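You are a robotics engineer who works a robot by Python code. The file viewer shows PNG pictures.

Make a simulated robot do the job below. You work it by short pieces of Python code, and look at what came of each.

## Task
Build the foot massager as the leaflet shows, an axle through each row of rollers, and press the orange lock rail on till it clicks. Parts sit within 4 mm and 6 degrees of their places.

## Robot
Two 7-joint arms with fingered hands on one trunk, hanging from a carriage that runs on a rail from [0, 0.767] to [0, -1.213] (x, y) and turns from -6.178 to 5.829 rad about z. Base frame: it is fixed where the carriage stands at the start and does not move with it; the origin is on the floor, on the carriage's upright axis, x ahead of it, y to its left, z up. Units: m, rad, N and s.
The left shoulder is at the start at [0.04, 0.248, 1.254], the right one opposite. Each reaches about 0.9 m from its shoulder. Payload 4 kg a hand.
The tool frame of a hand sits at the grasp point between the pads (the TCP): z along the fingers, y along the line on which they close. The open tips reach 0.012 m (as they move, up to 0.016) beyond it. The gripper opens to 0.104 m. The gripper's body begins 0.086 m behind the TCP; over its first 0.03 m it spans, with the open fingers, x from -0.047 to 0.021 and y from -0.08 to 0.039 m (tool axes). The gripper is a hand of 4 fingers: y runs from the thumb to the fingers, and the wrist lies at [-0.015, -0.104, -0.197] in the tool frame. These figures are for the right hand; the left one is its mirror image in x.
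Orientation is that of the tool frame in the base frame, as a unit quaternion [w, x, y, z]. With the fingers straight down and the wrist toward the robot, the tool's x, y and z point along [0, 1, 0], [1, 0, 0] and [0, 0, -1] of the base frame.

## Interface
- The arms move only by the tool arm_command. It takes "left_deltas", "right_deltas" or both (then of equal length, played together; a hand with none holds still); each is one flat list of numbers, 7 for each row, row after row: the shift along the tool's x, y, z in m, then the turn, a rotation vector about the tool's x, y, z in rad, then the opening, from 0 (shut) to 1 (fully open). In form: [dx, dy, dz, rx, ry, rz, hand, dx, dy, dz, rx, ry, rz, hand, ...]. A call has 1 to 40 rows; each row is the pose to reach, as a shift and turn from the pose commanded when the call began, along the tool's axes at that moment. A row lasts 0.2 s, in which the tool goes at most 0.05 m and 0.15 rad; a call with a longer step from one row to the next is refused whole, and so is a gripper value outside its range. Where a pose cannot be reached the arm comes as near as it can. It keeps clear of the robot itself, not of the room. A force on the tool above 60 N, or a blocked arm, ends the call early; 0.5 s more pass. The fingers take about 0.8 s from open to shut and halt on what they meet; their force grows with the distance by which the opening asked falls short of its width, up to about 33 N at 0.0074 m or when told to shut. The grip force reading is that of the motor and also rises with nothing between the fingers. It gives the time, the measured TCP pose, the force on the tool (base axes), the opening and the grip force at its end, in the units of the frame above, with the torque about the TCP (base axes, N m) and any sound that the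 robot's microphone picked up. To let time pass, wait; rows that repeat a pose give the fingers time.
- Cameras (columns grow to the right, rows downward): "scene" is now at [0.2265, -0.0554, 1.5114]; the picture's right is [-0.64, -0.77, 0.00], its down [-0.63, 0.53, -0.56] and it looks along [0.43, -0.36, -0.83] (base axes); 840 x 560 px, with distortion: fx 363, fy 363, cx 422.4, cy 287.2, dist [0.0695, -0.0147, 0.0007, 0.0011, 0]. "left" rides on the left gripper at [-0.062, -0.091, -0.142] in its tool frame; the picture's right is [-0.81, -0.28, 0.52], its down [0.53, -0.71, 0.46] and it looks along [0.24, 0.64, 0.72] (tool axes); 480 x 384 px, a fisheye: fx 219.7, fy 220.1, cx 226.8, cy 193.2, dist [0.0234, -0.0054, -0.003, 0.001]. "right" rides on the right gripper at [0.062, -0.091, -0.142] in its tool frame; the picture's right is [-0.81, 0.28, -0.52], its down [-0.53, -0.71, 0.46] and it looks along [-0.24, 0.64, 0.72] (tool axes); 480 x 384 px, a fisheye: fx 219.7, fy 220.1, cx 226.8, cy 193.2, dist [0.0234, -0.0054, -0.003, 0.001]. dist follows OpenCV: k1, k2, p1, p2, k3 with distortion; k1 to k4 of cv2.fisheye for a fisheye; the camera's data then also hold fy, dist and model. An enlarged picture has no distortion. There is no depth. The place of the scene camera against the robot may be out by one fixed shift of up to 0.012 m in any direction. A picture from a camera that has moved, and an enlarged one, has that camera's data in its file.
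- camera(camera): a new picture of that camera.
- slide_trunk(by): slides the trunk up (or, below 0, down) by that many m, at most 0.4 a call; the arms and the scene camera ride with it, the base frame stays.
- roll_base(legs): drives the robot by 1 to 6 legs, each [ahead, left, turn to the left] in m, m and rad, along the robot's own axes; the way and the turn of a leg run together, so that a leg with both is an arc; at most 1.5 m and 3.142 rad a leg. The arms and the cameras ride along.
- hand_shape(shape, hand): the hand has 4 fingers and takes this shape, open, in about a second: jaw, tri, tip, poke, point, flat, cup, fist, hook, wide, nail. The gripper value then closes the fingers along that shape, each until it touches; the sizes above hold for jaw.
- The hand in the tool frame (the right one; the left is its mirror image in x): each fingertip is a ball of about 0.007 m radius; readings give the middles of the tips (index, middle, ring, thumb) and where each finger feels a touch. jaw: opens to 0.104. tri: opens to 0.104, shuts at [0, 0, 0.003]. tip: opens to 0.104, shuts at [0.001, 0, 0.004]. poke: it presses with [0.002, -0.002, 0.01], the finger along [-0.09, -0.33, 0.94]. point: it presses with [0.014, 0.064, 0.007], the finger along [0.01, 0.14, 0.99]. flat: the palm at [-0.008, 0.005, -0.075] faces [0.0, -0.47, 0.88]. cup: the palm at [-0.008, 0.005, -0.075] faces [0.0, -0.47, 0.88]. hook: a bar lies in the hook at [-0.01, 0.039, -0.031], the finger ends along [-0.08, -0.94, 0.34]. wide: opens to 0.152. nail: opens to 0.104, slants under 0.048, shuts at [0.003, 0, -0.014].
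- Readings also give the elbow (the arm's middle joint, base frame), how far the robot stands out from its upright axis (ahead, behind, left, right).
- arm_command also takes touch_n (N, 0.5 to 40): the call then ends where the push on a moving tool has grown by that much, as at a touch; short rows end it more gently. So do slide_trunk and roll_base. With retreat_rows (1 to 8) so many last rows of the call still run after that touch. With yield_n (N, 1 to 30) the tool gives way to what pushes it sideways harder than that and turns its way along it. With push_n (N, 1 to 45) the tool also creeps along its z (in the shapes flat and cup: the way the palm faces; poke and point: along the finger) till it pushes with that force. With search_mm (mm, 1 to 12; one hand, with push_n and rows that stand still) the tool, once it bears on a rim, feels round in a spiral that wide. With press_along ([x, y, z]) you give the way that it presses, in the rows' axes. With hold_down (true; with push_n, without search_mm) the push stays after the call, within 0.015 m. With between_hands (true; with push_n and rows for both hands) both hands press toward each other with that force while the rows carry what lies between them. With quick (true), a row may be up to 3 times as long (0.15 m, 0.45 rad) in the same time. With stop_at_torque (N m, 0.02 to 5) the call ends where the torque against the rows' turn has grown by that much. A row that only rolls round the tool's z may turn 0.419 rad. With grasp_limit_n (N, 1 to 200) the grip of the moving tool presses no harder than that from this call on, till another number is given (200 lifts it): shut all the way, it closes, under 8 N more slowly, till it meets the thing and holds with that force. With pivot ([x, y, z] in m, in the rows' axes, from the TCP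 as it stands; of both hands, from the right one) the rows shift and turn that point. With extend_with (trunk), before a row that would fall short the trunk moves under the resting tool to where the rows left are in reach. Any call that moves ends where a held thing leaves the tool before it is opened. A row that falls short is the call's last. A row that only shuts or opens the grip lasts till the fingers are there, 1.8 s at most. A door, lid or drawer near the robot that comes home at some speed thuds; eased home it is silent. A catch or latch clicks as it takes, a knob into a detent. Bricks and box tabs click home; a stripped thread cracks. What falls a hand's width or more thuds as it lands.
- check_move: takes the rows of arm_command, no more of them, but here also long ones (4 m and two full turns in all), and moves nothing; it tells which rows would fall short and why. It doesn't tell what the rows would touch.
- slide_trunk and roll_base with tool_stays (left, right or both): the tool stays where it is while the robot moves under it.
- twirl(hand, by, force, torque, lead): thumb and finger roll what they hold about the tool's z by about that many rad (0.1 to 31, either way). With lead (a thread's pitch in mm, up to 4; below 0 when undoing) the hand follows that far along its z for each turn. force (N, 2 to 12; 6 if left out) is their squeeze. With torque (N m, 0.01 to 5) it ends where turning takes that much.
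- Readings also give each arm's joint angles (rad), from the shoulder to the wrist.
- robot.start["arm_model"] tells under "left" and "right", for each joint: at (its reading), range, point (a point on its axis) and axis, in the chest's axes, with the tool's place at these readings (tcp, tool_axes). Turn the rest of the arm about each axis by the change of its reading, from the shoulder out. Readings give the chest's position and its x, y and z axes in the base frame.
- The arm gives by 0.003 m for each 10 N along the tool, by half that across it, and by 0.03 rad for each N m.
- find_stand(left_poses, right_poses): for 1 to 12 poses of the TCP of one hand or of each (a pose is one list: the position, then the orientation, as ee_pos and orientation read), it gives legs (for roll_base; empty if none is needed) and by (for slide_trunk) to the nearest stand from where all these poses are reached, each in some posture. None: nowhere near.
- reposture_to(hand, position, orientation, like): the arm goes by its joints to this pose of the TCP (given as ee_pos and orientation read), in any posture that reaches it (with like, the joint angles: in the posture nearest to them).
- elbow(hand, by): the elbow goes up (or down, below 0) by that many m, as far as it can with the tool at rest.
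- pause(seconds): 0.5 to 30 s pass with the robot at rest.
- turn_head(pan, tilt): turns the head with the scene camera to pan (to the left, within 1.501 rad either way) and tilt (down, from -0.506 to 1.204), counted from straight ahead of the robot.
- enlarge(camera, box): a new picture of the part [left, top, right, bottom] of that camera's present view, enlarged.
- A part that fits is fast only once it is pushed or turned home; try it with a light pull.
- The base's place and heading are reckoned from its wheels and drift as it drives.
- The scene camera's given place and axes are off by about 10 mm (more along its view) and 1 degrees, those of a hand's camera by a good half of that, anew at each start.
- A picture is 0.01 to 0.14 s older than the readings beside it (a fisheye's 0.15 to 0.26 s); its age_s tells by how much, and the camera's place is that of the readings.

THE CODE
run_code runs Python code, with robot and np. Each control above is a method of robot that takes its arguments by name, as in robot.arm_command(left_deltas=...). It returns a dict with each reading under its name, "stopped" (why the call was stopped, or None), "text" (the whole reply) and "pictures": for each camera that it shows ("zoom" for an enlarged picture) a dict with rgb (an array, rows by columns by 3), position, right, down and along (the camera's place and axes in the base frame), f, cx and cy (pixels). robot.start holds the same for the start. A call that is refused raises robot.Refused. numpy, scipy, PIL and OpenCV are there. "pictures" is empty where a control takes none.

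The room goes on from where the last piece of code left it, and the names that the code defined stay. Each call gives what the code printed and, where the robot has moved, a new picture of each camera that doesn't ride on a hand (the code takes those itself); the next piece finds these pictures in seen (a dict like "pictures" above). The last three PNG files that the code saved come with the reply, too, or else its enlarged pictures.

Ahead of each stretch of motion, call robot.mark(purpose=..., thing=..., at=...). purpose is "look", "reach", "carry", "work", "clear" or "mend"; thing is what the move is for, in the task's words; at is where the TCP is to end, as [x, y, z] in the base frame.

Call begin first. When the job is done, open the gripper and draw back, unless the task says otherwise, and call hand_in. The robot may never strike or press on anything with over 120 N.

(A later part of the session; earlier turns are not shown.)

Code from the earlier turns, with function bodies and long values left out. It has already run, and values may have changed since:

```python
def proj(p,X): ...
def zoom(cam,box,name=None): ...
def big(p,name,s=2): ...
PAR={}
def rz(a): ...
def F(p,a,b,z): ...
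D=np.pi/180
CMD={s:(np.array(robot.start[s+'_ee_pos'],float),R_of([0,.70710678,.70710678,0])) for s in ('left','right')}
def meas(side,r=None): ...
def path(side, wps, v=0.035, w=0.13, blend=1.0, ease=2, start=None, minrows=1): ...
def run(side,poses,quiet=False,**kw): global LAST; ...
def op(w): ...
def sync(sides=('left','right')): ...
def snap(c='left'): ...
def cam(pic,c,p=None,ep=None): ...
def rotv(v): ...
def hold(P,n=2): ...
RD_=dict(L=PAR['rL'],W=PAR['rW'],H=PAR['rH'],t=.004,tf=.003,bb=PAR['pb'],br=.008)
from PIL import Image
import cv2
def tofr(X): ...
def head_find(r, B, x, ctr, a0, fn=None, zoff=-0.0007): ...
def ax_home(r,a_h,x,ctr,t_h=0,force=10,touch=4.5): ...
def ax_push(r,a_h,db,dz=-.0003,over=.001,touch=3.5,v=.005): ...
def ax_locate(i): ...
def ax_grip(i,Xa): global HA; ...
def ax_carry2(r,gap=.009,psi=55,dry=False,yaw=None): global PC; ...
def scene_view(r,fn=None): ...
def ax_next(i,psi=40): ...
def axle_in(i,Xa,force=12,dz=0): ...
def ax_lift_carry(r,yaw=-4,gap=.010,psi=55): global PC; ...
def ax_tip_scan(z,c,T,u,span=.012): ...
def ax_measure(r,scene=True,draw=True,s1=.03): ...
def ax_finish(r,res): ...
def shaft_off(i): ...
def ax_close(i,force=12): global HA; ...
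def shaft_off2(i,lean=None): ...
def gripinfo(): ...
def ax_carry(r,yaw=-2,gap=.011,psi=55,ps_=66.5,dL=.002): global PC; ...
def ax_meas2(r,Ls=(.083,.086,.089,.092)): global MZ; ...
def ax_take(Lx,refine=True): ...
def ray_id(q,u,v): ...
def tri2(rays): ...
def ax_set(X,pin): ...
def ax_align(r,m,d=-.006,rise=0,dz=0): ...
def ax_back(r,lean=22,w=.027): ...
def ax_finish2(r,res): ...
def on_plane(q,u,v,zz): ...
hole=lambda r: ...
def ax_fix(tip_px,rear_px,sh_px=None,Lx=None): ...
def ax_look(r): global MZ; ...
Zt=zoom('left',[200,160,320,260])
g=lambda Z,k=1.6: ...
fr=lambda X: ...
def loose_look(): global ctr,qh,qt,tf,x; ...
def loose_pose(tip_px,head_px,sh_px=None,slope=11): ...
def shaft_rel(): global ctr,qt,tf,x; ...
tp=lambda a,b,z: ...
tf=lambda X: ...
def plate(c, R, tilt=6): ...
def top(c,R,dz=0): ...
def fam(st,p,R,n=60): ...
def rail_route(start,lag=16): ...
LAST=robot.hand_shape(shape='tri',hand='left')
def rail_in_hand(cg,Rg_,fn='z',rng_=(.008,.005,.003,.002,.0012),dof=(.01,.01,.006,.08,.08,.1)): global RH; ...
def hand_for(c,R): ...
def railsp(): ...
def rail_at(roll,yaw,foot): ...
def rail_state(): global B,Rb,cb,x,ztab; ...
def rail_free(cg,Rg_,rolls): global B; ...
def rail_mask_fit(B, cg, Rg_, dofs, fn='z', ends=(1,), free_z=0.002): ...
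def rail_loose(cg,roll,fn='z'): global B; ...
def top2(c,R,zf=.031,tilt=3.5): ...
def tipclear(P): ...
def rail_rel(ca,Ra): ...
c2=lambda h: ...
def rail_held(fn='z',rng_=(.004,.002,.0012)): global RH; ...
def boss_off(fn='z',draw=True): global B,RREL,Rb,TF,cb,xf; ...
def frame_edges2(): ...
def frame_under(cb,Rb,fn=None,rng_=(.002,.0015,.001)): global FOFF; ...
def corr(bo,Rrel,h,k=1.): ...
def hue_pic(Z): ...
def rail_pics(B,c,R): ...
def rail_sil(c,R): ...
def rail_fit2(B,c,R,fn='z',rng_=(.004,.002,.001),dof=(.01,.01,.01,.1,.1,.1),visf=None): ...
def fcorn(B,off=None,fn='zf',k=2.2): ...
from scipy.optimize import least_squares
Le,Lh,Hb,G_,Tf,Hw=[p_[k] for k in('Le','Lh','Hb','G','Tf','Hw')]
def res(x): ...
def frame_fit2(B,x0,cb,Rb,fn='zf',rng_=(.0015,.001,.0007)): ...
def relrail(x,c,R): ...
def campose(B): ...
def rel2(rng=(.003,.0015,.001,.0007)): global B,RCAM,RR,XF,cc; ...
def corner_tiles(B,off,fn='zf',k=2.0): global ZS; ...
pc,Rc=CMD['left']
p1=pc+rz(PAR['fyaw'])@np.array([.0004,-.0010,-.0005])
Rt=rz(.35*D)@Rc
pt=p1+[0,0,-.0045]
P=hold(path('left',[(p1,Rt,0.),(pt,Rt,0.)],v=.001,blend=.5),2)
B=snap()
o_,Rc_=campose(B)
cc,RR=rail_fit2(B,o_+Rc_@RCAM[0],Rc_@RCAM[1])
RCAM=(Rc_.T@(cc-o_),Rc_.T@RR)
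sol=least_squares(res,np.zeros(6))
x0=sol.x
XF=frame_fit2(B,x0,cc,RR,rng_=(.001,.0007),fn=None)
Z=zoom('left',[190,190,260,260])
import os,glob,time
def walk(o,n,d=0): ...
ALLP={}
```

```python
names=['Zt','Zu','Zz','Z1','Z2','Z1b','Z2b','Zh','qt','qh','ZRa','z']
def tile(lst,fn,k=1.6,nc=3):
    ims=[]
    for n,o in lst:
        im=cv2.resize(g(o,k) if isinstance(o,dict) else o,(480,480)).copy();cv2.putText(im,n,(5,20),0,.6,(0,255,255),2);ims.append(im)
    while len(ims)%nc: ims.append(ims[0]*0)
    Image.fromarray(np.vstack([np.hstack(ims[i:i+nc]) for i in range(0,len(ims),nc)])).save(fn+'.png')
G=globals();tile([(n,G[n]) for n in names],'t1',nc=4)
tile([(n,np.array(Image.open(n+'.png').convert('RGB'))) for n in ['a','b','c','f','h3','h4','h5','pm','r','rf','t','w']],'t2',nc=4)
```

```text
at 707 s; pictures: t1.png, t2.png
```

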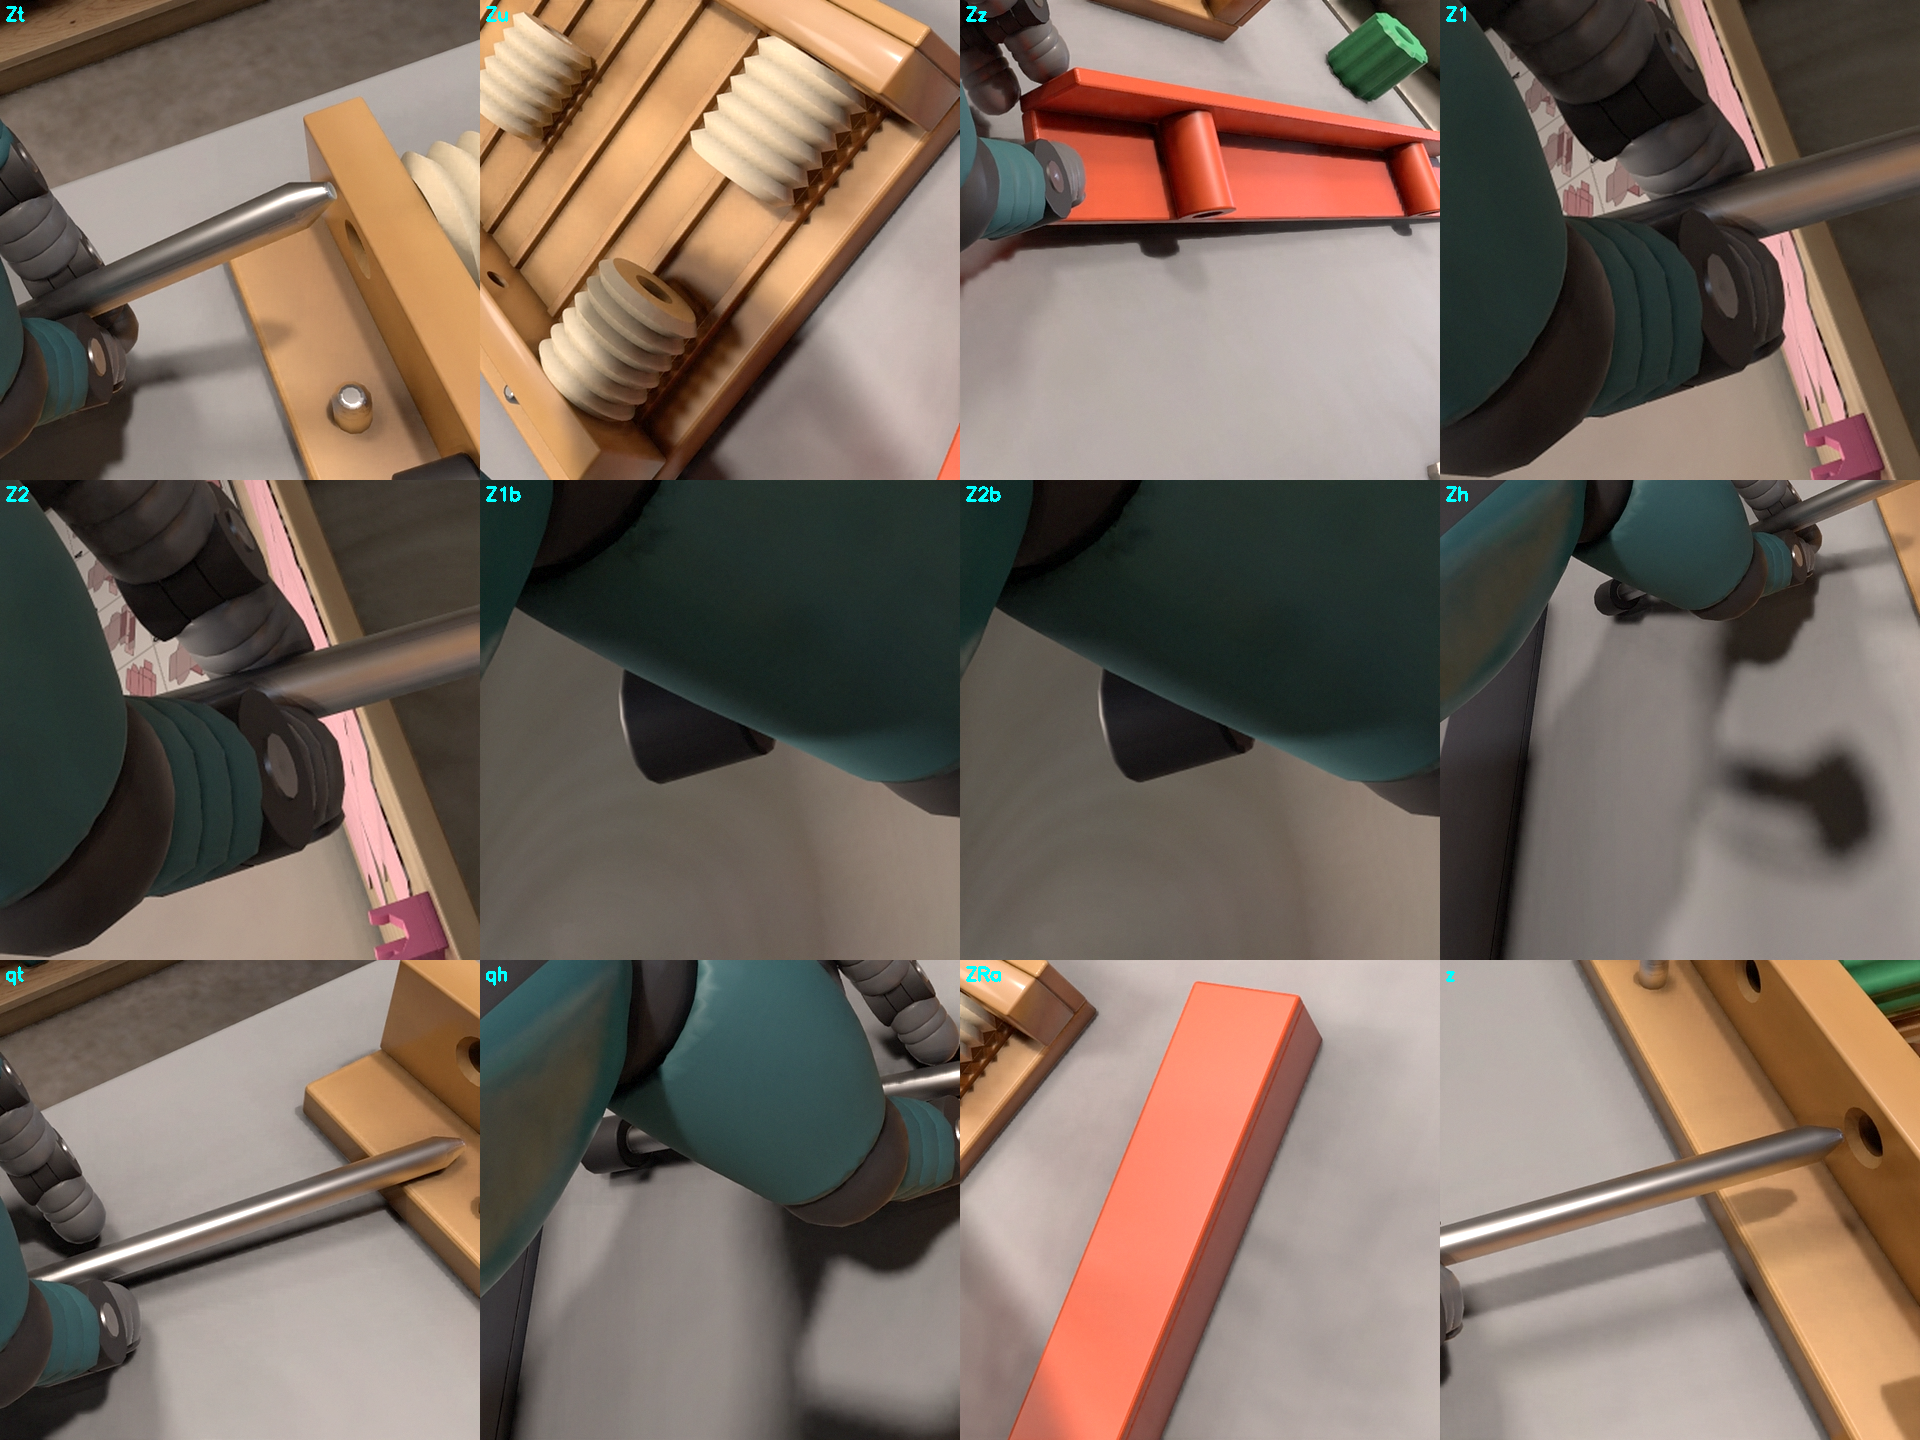

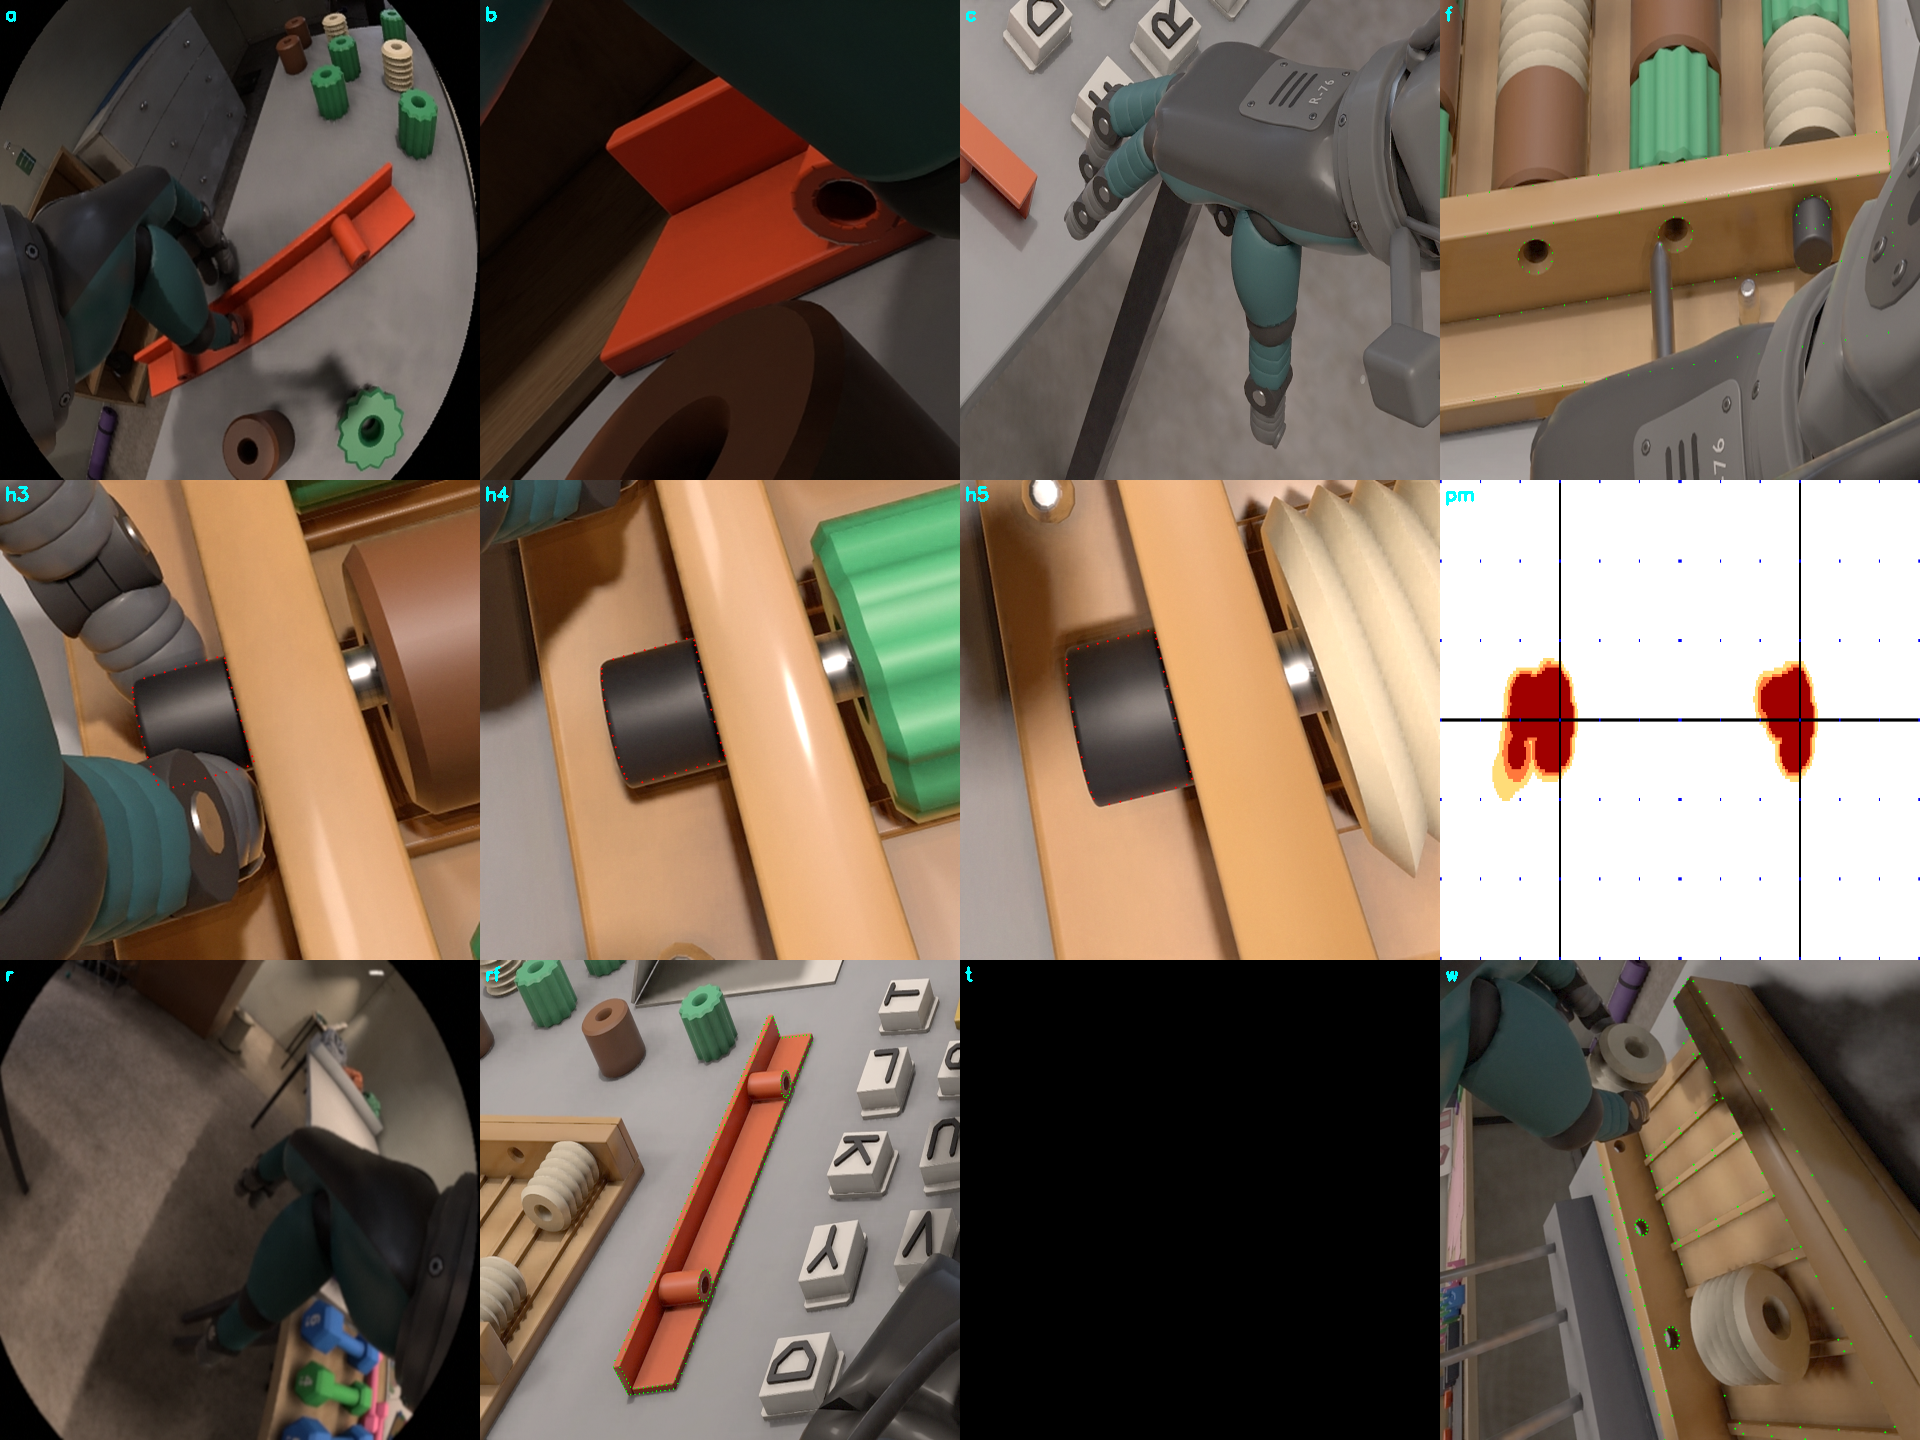

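```python
im=g(Zt,1.5)[365:445,312:392];Image.fromarray(cv2.resize(im,None,fx=10,fy=10,interpolation=cv2.INTER_CUBIC)).save('z.png')
def ray(cq,uv):
    d=np.array(cq['along'])+np.array(cq['right'])*(uv[0]-cq['cx'])/cq['f']+np.array(cq['down'])*(uv[1]-cq['cy'])/cq['f'];return np.array(cq['position']),d/np.linalg.norm(d)
cq=cam(Zt,'left');o,d=ray(cq,(353,413));Xb=o+d*(PAR['zt']+Hb-o[2])/d[2];print(o,Xb,d)
for h in (0,.006,.008,.0107,.012,.014,.016): print(h,proj(cq,(Xb+[0,0,h])[None]).round(1), round(cq['f']/((Xb+[0,0,h]-o)@cq['along'])/1000,2))
Image.open('b.png').save('t1.png')
```

```text
[ 0.66129956 -0.30207457  0.93869003] [ 0.68211654 -0.23963419  0.7626387 ] [ 0.1107565   0.33221327 -0.93667889]
0 [[353. 413.]] 4.71
0.006 [[352.2 402.4]] 4.83
0.008 [[351.9 398.7]] 4.88
0.0107 [[351.5 393.7]] 4.94
0.012 [[351.3 391.2]] 4.97
0.014 [[351.  387.3]] 5.02
0.016 [[350.7 383.4]] 5.06
at 707 s; pictures: z.png, t1.png
```

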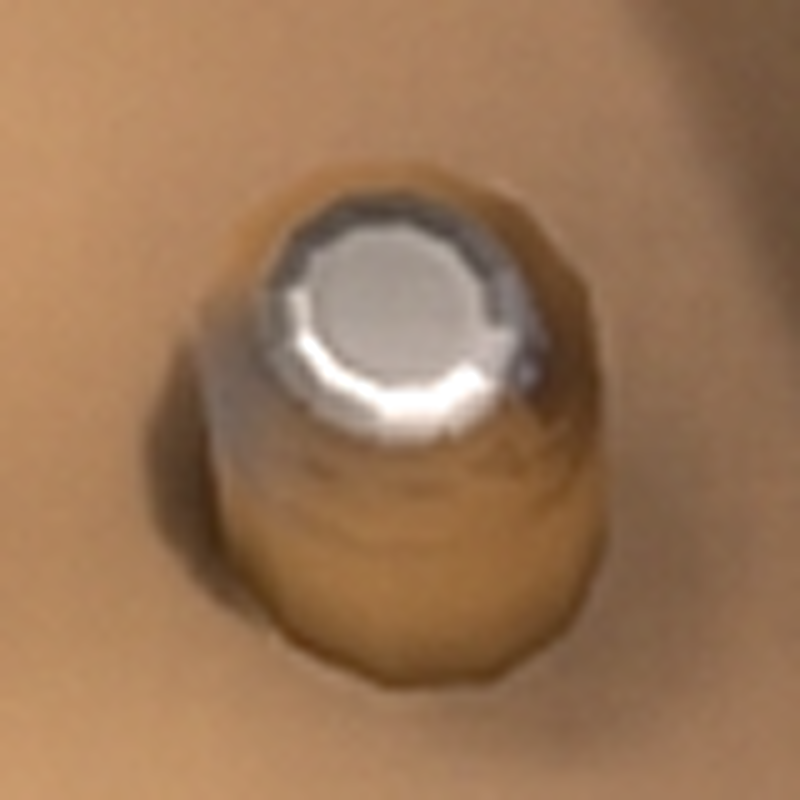

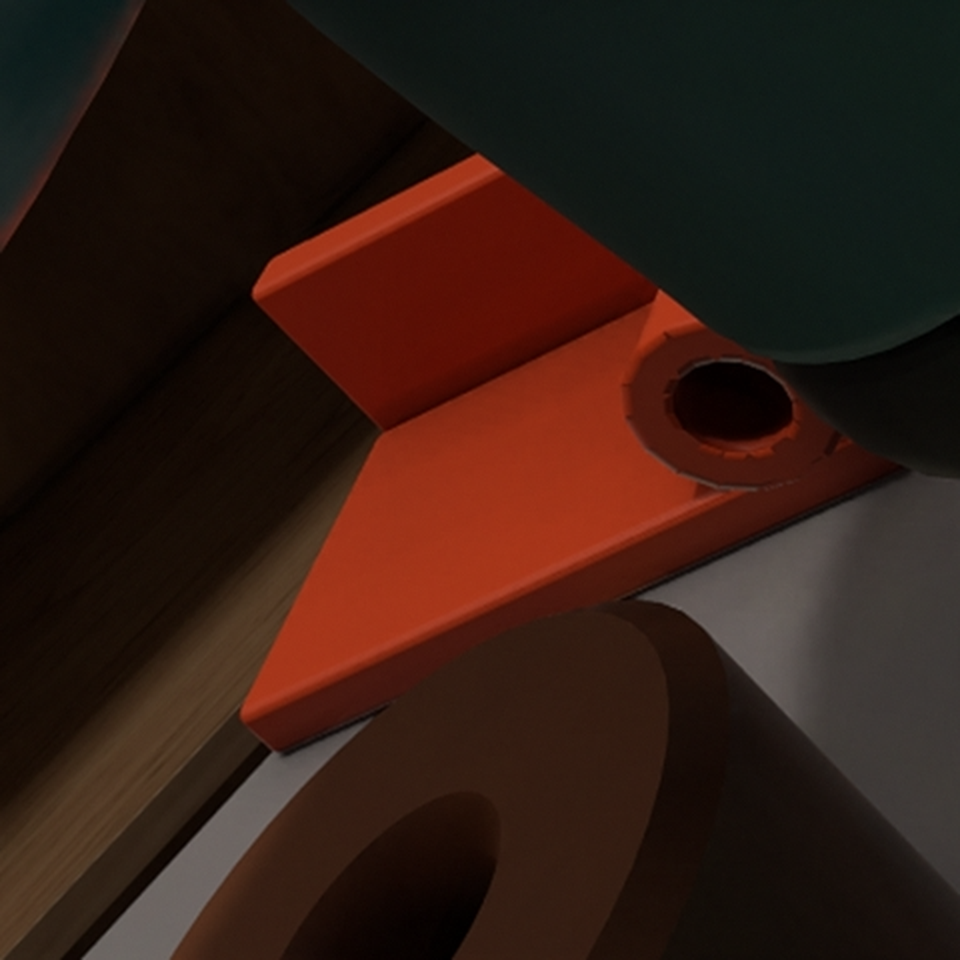

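```python
pc,Rc=CMD['left'];pt=pc+rz(PAR['fyaw'])@np.array([-.0010,-.0007,.0006]);Rt=rz(1.25*D)@Rc
robot.mark(purpose='carry',thing='orange lock rail',at=pt.tolist())
P=hold(path('left',[(pt,Rt,0.)],v=.001,w=.01,blend=.5),2);print(len(P))
run('left',P)
print([l for l in LAST['text'].split('\n') if 'left' in l and ('force' in l or 'torque' in l or 'tips' in l)])
def track(fn='z',fnf='zf'):
    global B,cc,RR,RCAM,XF
    B=snap();o_,Rc_=campose(B);cc,RR=rail_fit2(B,o_+Rc_@RCAM[0],Rc_@RCAM[1],fn=fn);RCAM=(Rc_.T@(cc-o_),Rc_.T@RR)
    XF=frame_fit2(B,XF,cc,RR,rng_=(.002,.001,.0007),fn=fnf);return relrail(XF,cc,RR)
bo,Rrel=track()
```

```text
5
t708.0 stop=None pos=[ 0.6195 -0.3245  0.8062] err=[-1.9  0.  -0.9] rerr=[-0.1 -0.1  0.1] F=[0.7, 1.1, -0.5] w=0.0187 g=8.1 q=[2.492, 1.23, 1.328, 2.126, 2.382, 1.183, 0.902] el=[0.5645, -0.5804, 1.2293] chest=[-0.0002, -0.5165, 1.1586]
    ['left_touch: [[-0.0092, 0.011, 0.0055], [0.0091, 0.0101, 0.0039], -, [-0.0002, -0.0146, 0.0033]]', "left joints allow a turn about the tool's z of: [6.283, -2.269]"]
['left_wrist_force: [0.7, 1.1, -0.5]', 'left_mean force: [0.5, 0.54, 0.67]', 'left_torque: [0.0, -0.01, 0.0]', 'left_finger_force: 8.1', 'left_fingertips: [[-0.0079, 0.0147, 0.0045], [0.0085, 0.0154, 0.0039], [0.0251, -0.0039, -0.064], [0.0004, -0.0197, 0.0023]]']
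rail shift [0.1 0.5 0. ] turn [ 0.69 -0.14  0.45] sd [0.3 0.8 0.7] [0.6 0.9 0.4] 134 0.1
rail shift [-0. -0.  0.] turn [0.01 0.02 0.01] sd [0.3 0.8 0.7] [0.6 0.9 0.4] 134 0.1
frame at [2.8 0.3 0.4] turn [-0.06 -0.21  0.12] sd [0.3 0.6 0.7] [0.3 0.3 0.2] 161 0.05
frame at [2.8 0.4 0.5] turn [-0.07 -0.2   0.11] sd [0.3 0.6 0.7] [0.3 0.3 0.2] 161 0.05
boss from pin (+y one, -y one): [[-2.7, -0.2, 13.3], [-1.2, -0.0, 7.1]] turn (world xyz) [2.23 1.76 0.6 ]
at 708 s; pictures: scene, z.png, zf.png
```

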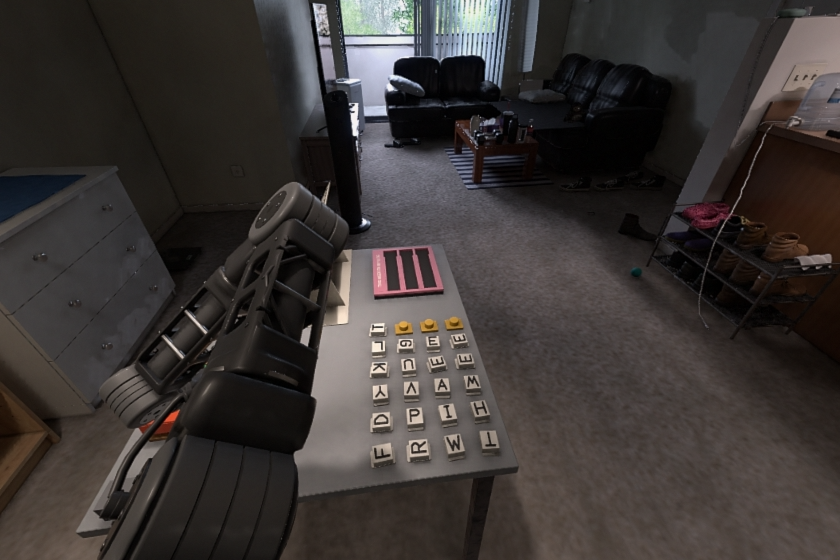

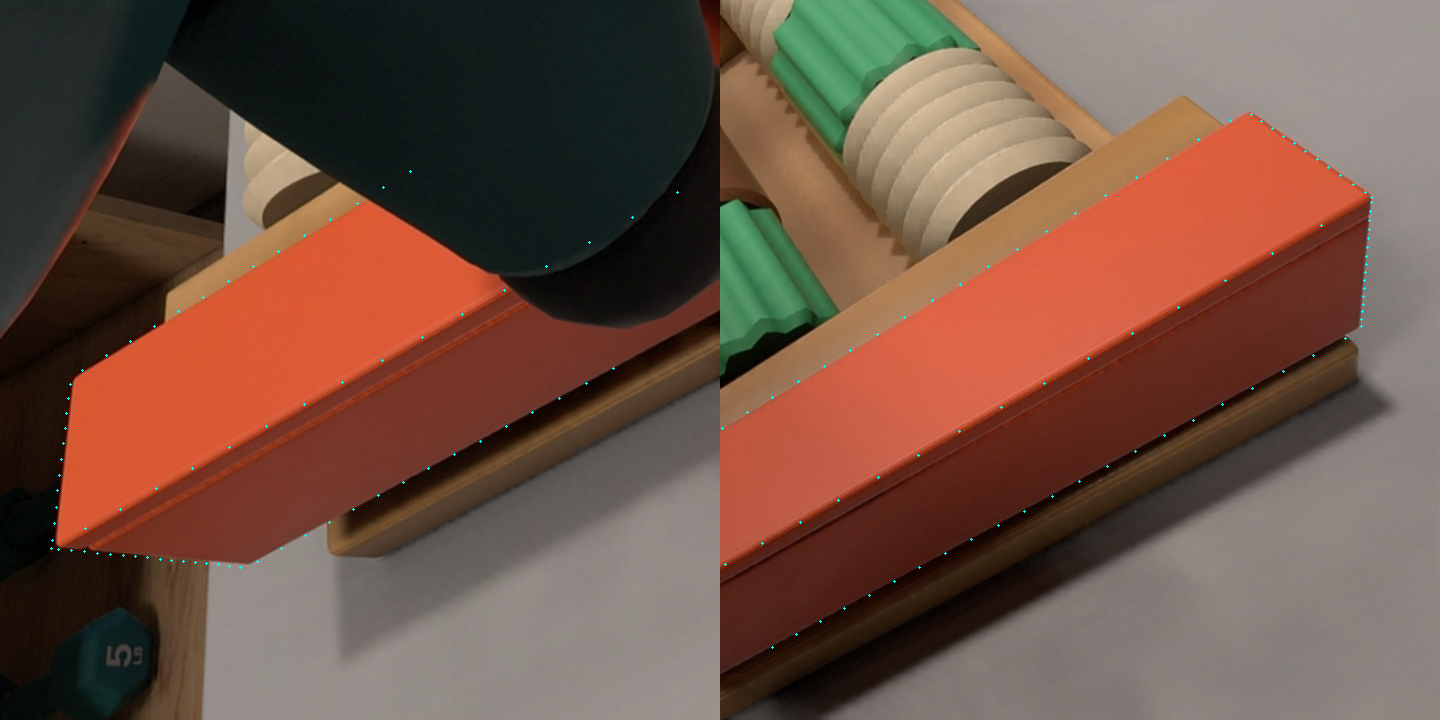

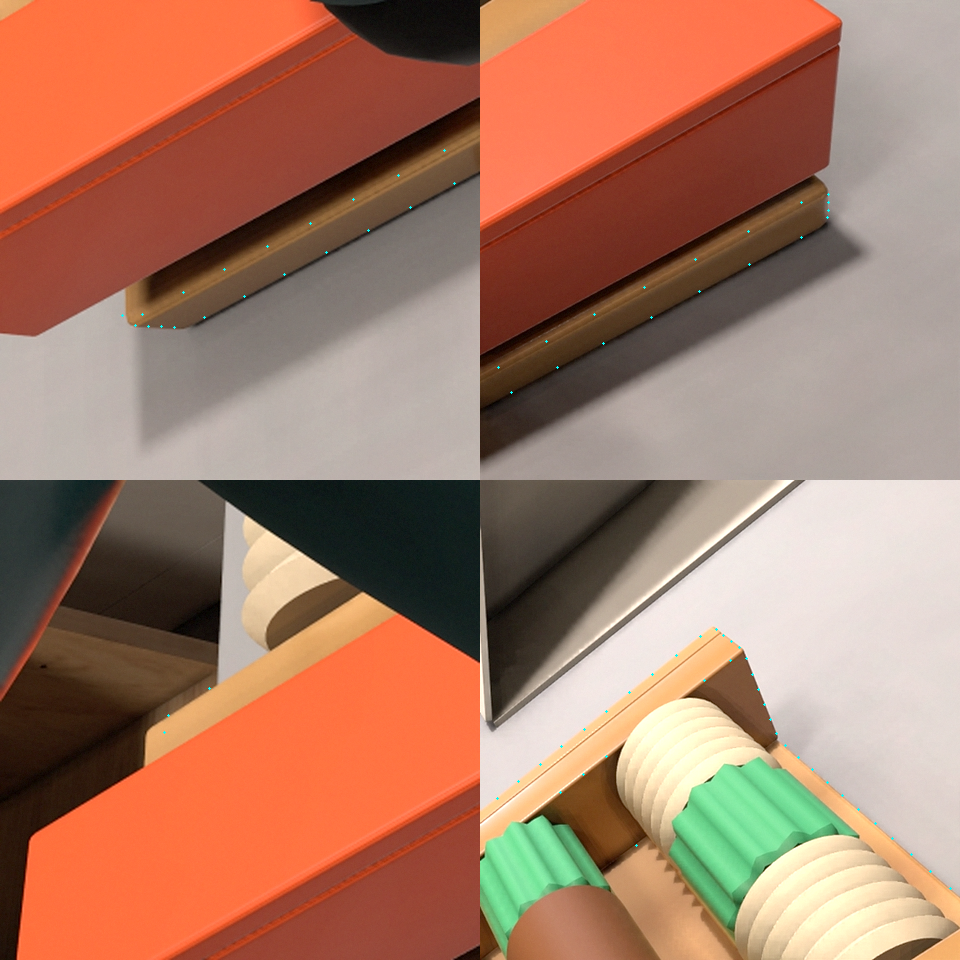

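```python
pc,Rc=CMD['left'];p1=pc+rz(PAR['fyaw'])@np.array([.0011,.0,.0004]);Rt=rz(-.5*D)@Rc
robot.mark(purpose='carry',thing='orange lock rail',at=p1.tolist())
P=hold(path('left',[(p1,Rt,0.)],v=.001,w=.01,blend=.5),1);print(len(P))
run('left',P)
bo,Rrel=track(fn=None,fnf='zf')
```

```text
3
t708.8 stop=None pos=[ 0.623  -0.3252  0.8071] err=[ 0.5 -0.7 -0.4] rerr=[ 0.1 -0.   0.5] F=[-0.1, -0.5, -0.1] w=0.0187 g=8.1 q=[2.492, 1.227, 1.328, 2.122, 2.379, 1.18, 0.906] el=[0.5648, -0.5806, 1.2304] chest=[-0.0003, -0.5166, 1.1586]
    ['left_touch: [[-0.0084, 0.0098, 0.0043], [0.0093, 0.0098, 0.0039], -, [0.0002, -0.0141, 0.0032]]', "left joints allow a turn about the tool's z of: [6.283, -2.269]"]
rail shift [-0.1  0.1 -0. ] turn [ 0.3   0.25 -0.4 ] sd [0.3 0.8 0.7] [0.6 0.9 0.4] 134 0.1
rail shift [-0.  0.  0.] turn [-0.02 -0.01 -0.01] sd [0.3 0.8 0.7] [0.6 0.9 0.4] 134 0.1
frame at [3.2 0.2 0. ] turn [-0.06 -0.41  0.17] sd [0.3 0.5 0.6] [0.3 0.2 0.2] 161 0.05
frame at [3.2 0.2 0. ] turn [-0.05 -0.41  0.18] sd [0.3 0.5 0.6] [0.3 0.2 0.2] 160 0.05
boss from pin (+y one, -y one): [[-1.1, -0.1, 14.7], [-1.1, 0.1, 7.7]] turn (world xyz) [2.52 2.16 0.06]
at 709 s; pictures: scene, zf.png
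```

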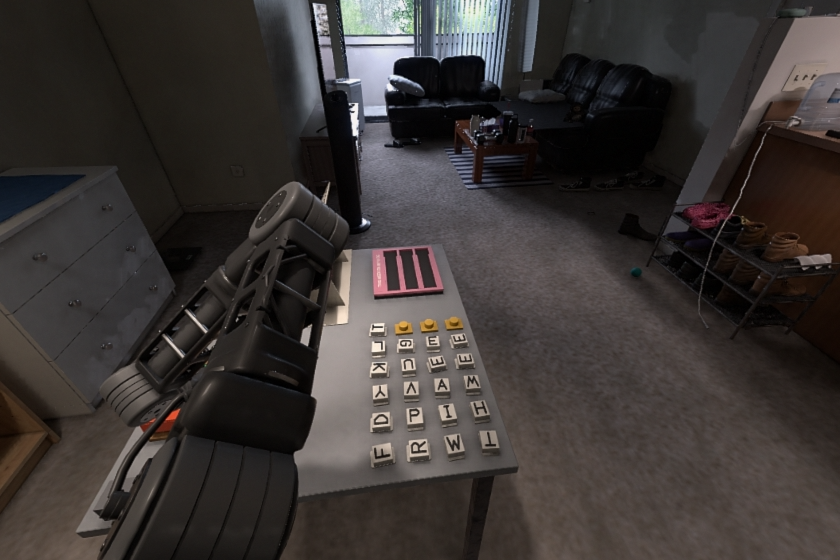

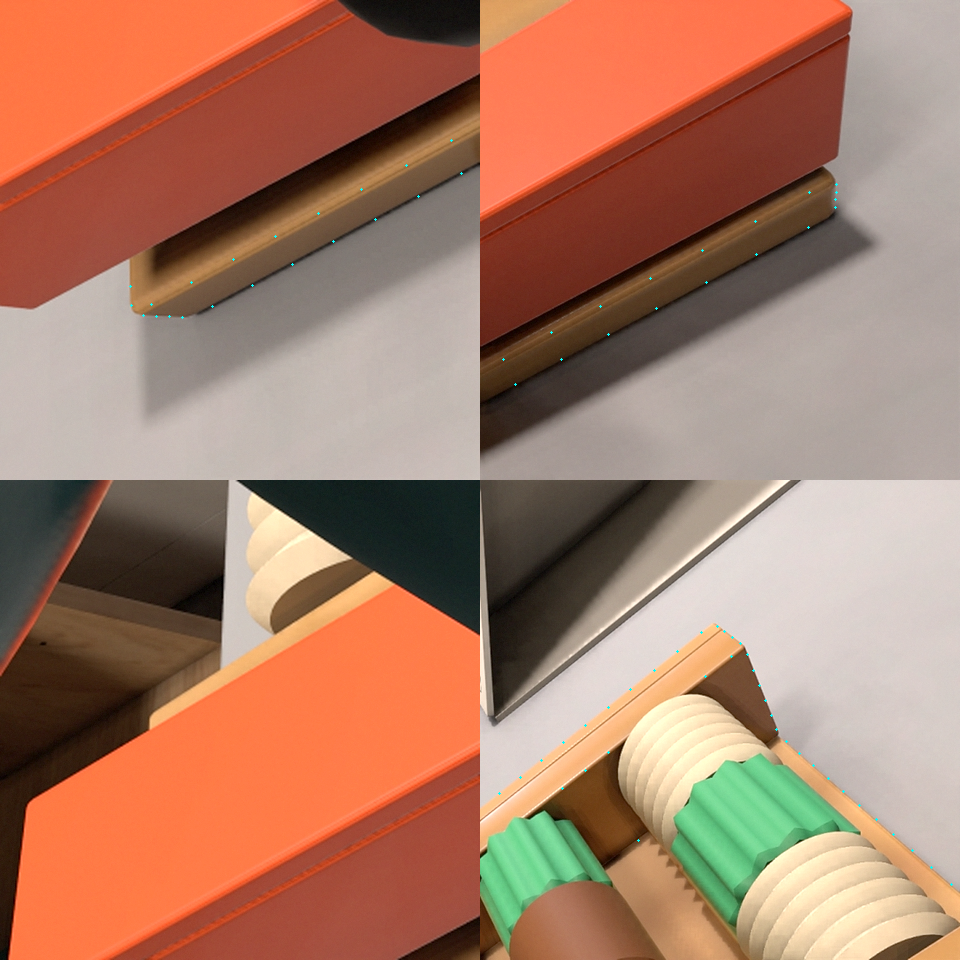

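```python
pc,Rc=CMD['left']
robot.mark(purpose='carry',thing='orange lock rail',at=pc.tolist())
run('left',[(pc,Rc,op(.026)),(pc,Rc,op(.030)),(pc,Rc,op(.033)),(pc,Rc,op(.033))])
print(LAST['left_fingertips'])
B=snap();big(B,'l')
ctr=F(PAR,-.0868,0,.02);Rf=rotv(XF[3:]);c0=Rf@(F(PAR,-.0876,0,Hb+.003)-ctr)+ctr+XF[:3];R0=Rf@rz(PAR['fyaw']-90*D)
cc,RR=rail_fit2(B,c0,R0,rng_=(.005,.002,.001));XF=frame_fit2(B,XF,cc,RR,rng_=(.002,.001,.0007),fn=None);bo,Rrel=relrail(XF,cc,RR)
```

```text
t710.6 stop=None pos=[ 0.623  -0.3253  0.8072] err=[ 0.5 -0.8 -0.3] rerr=[ 0.1 -0.   0.5] F=[0.1, -0.6, 0.0] w=0.0344 g=0.0 q=[2.492, 1.227, 1.328, 2.122, 2.379, 1.18, 0.908] el=[0.5648, -0.5806, 1.2304] chest=[-0.0002, -0.5166, 1.1586]
    ["left joints allow a turn about the tool's z of: [6.283, -2.269]"]
[[-0.0077, 0.0241, 0.0043], [0.0097, 0.023, 0.0039], [0.025, -0.0063, -0.0563], [-0.0004, -0.024, 0.0032]]
rail shift [-0.4  0.5 -0.2] turn [-0.08  0.03 -0.21] sd [0.3 0.7 0.7] [0.6 0.8 0.3] 134 0.09
rail shift [-0.  0.  0.] turn [-0.02 -0.02 -0.01] sd [0.3 0.7 0.7] [0.6 0.8 0.3] 134 0.1
frame at [2.1 0.3 0.5] turn [-0.02 -0.32  0.18] sd [0.3 0.6 0.7] [0.3 0.3 0.2] 137 0.04
frame at [2.2 0.2 0.5] turn [ 0.   -0.31  0.22] sd [0.3 0.6 0.7] [0.3 0.3 0.2] 161 0.06
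boss from pin (+y one, -y one): [[0.2, 0.5, 2.1], [-0.5, 0.5, 2.5]] turn (world xyz) [-0.15 -0.1  -0.26]
at 711 s; pictures: scene, l.png, z.png
```

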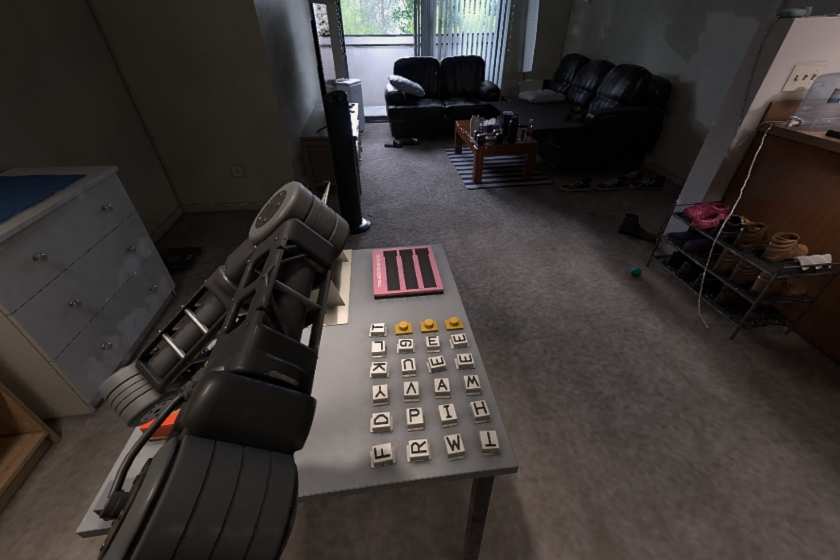

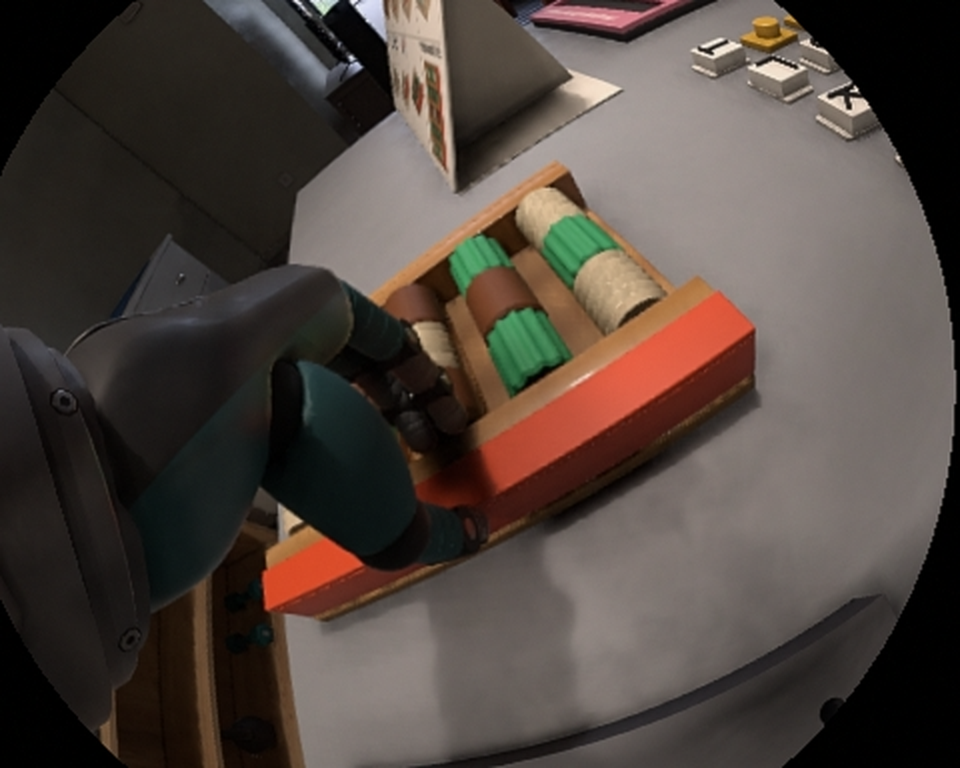

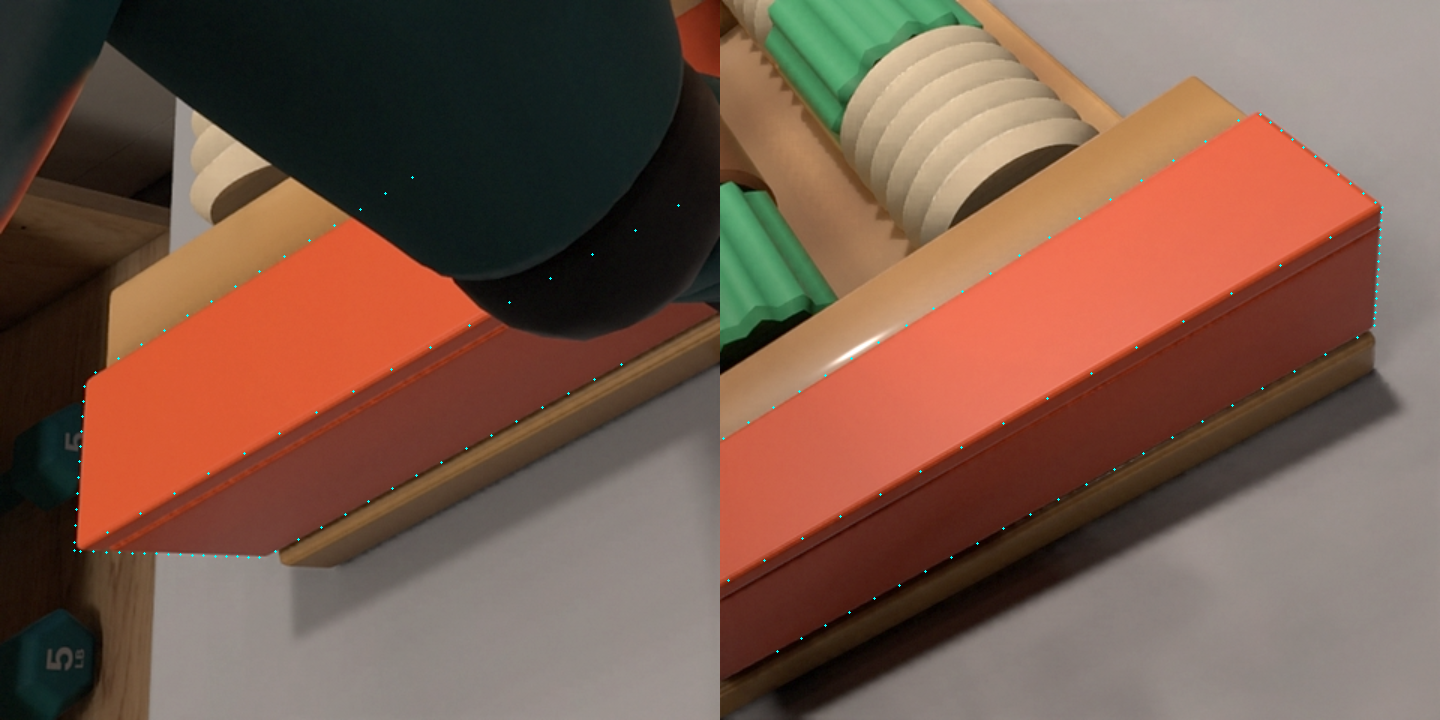

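```python
p,R=meas('left');pc,Rc=CMD['left'];top=cc+RR@[0,0,RD_['H']];print('rail top in tool',(R.T@(top-p)*1000).round(1))
RAIL0=(cc.copy(),RR.copy())
d=top-p;d[2]=0;ph=pc+d+[0,0,(top[2]+.011+.004)-p[2]];print((ph-pc)*1000)
P=[(pc+[0,0,.006],Rc,op(.033)),(ph+[0,0,.002],Rc,op(.028)),(ph+[0,0,.002],Rc,0.),(ph,Rc,0.)]
robot.mark(purpose='work',thing='orange lock rail',at=(ph-[0,0,.006]).tolist())
if run('left',P,grasp_limit_n=200):
    print(LAST['left_fingertips'])
    LAST=robot.arm_command(left_deltas=[0,0,0,0,0,0,0]*8,push_n=28);sync(('left',));print(LAST['text'])
```

```text
rail top in tool [ 4.4 -3.3  8.3]
[-3.23630369  4.44287027  6.74014355]
t713.0 stop=None pos=[ 0.6184 -0.3198  0.8141] err=[-0.9  0.3 -0.1] rerr=[ 0.1 -0.   0.5] F=[-0.5, -0.2, 0.7] w=0.0 g=33.1 q=[2.484, 1.227, 1.309, 2.129, 2.361, 1.203, 0.922] el=[0.5648, -0.5806, 1.2304] chest=[-0.0002, -0.5166, 1.1586]
    ["left joints allow a turn about the tool's z of: [6.283, -2.269]"]
[[-0.0089, -0.0001, 0.0029], [0.0096, 0.0008, 0.0036], [0.0244, -0.0077, -0.0596], [-0.0001, 0.002, 0.0015]]
clock: 715.0
left_ee_pos: [0.6251, -0.3209, 0.8046]
left_orientation: [0.004, 0.697, 0.717, 0.019]
left_wrist_force: [-0.9, -5.4, 27.7]
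left_mean force: [-1.26, -3.2, 19.75]
left_torque: [-0.15, 0.06, -0.02]
left_width: 0.0
left_finger_force: 32.7
left_shape: tri
left_fingertips: [[-0.0067, -0.0032, 0.0012], [0.0089, 0.0011, 0.0015], [0.0259, -0.0044, -0.0645], [-0.0002, 0.0038, -0.0012]]
left_joint angles: [2.492, 1.248, 1.323, 2.11, 2.384, 1.196, 0.901]
left_elbow: [0.5656, -0.5796, 1.2233]
right_ee_pos: [-0.1969, -0.9845, 0.9051]
right_orientation: [0.0, 1.0, 0.014, 0.002]
right_wrist_force: [0.5, 0.3, -0.7]
right_mean force: [0.01, -0.02, -0.07]
right_torque: [0.02, 0.03, -0.02]
right_width: 0.1018
right_finger_force: 0.0
right_shape: tri
right_fingertips: [[0.0092, 0.058, 0.0033], [-0.0092, 0.0591, 0.0042], [-0.0248, -0.0079, -0.0545], [-0.0003, -0.0599, 0.002]]
right_joint angles: [-0.735, 2.346, 0.463, 2.33, 0.873, -0.815, 1.74]
right_elbow: [-0.4654, -0.747, 1.316]
left joints allow a turn about the tool's z of: [6.283, -2.269]
trunk travel left (down, up): [-0.361, 0.402]
robot x, y, heading: [0.0026, -0.5178, -1.547]
stands out: [0.54, 0.243, 0.672, 0.548]
chest position: [0.0012, -0.5163, 1.1587]
chest axes: [[0.0276, -0.9996, 0.0004], [0.9996, 0.0276, 0.0016], [-0.0016, 0.0003, 1.0]]
head pan, tilt: [1.421, 0.62]
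heard: snap
at 715 s; pictures: scene
```

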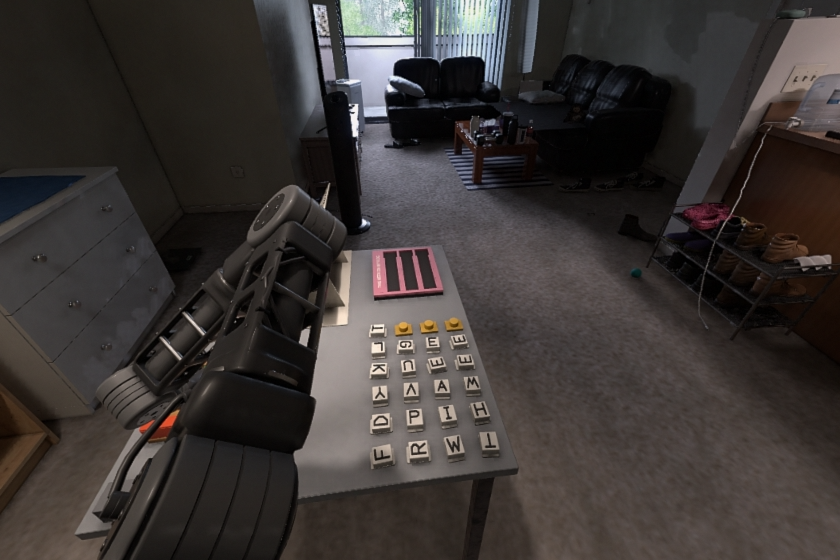

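```python
B=snap();big(B,'l')
ctr=F(PAR,-.0868,0,.02);Rf=rotv(XF[3:]);c0=Rf@(F(PAR,-.0868,0,Hb+.001)-ctr)+ctr+XF[:3];R0=Rf@rz(PAR['fyaw']-90*D)
cc,RR=rail_fit2(B,c0,R0,rng_=(.005,.002,.001));XF=XF.copy();XF[:2]+=(cc-c0)[:2];XF=frame_fit2(B,XF,cc,RR,rng_=(.002,.001,.0007),fn='zf');bo,Rrel=relrail(XF,cc,RR)
```

```text
rail shift [-1.6  0.1 -0. ] turn [-0.08  0.21 -0.2 ] sd [0.3 0.7 0.7] [0.6 0.8 0.3] 135 0.09
rail shift [-0.  0.  0.] turn [-0.02 -0.   -0.01] sd [0.3 0.7 0.7] [0.6 0.8 0.3] 135 0.08
frame at [ 0.9 -0.2  0.2] turn [ 0.12 -0.29  0.28] sd [0.3 0.6 0.8] [0.3 0.3 0.2] 144 0.07
frame at [ 1.  -0.2  0.2] turn [ 0.14 -0.31  0.29] sd [0.3 0.6 0.8] [0.3 0.3 0.2] 142 0.05
boss from pin (+y one, -y one): [[-0.1, 0.5, 1.1], [-0.8, 0.6, 1.7]] turn (world xyz) [-0.24  0.21 -0.28]
at 715 s; pictures: l.png, z.png, zf.png
```

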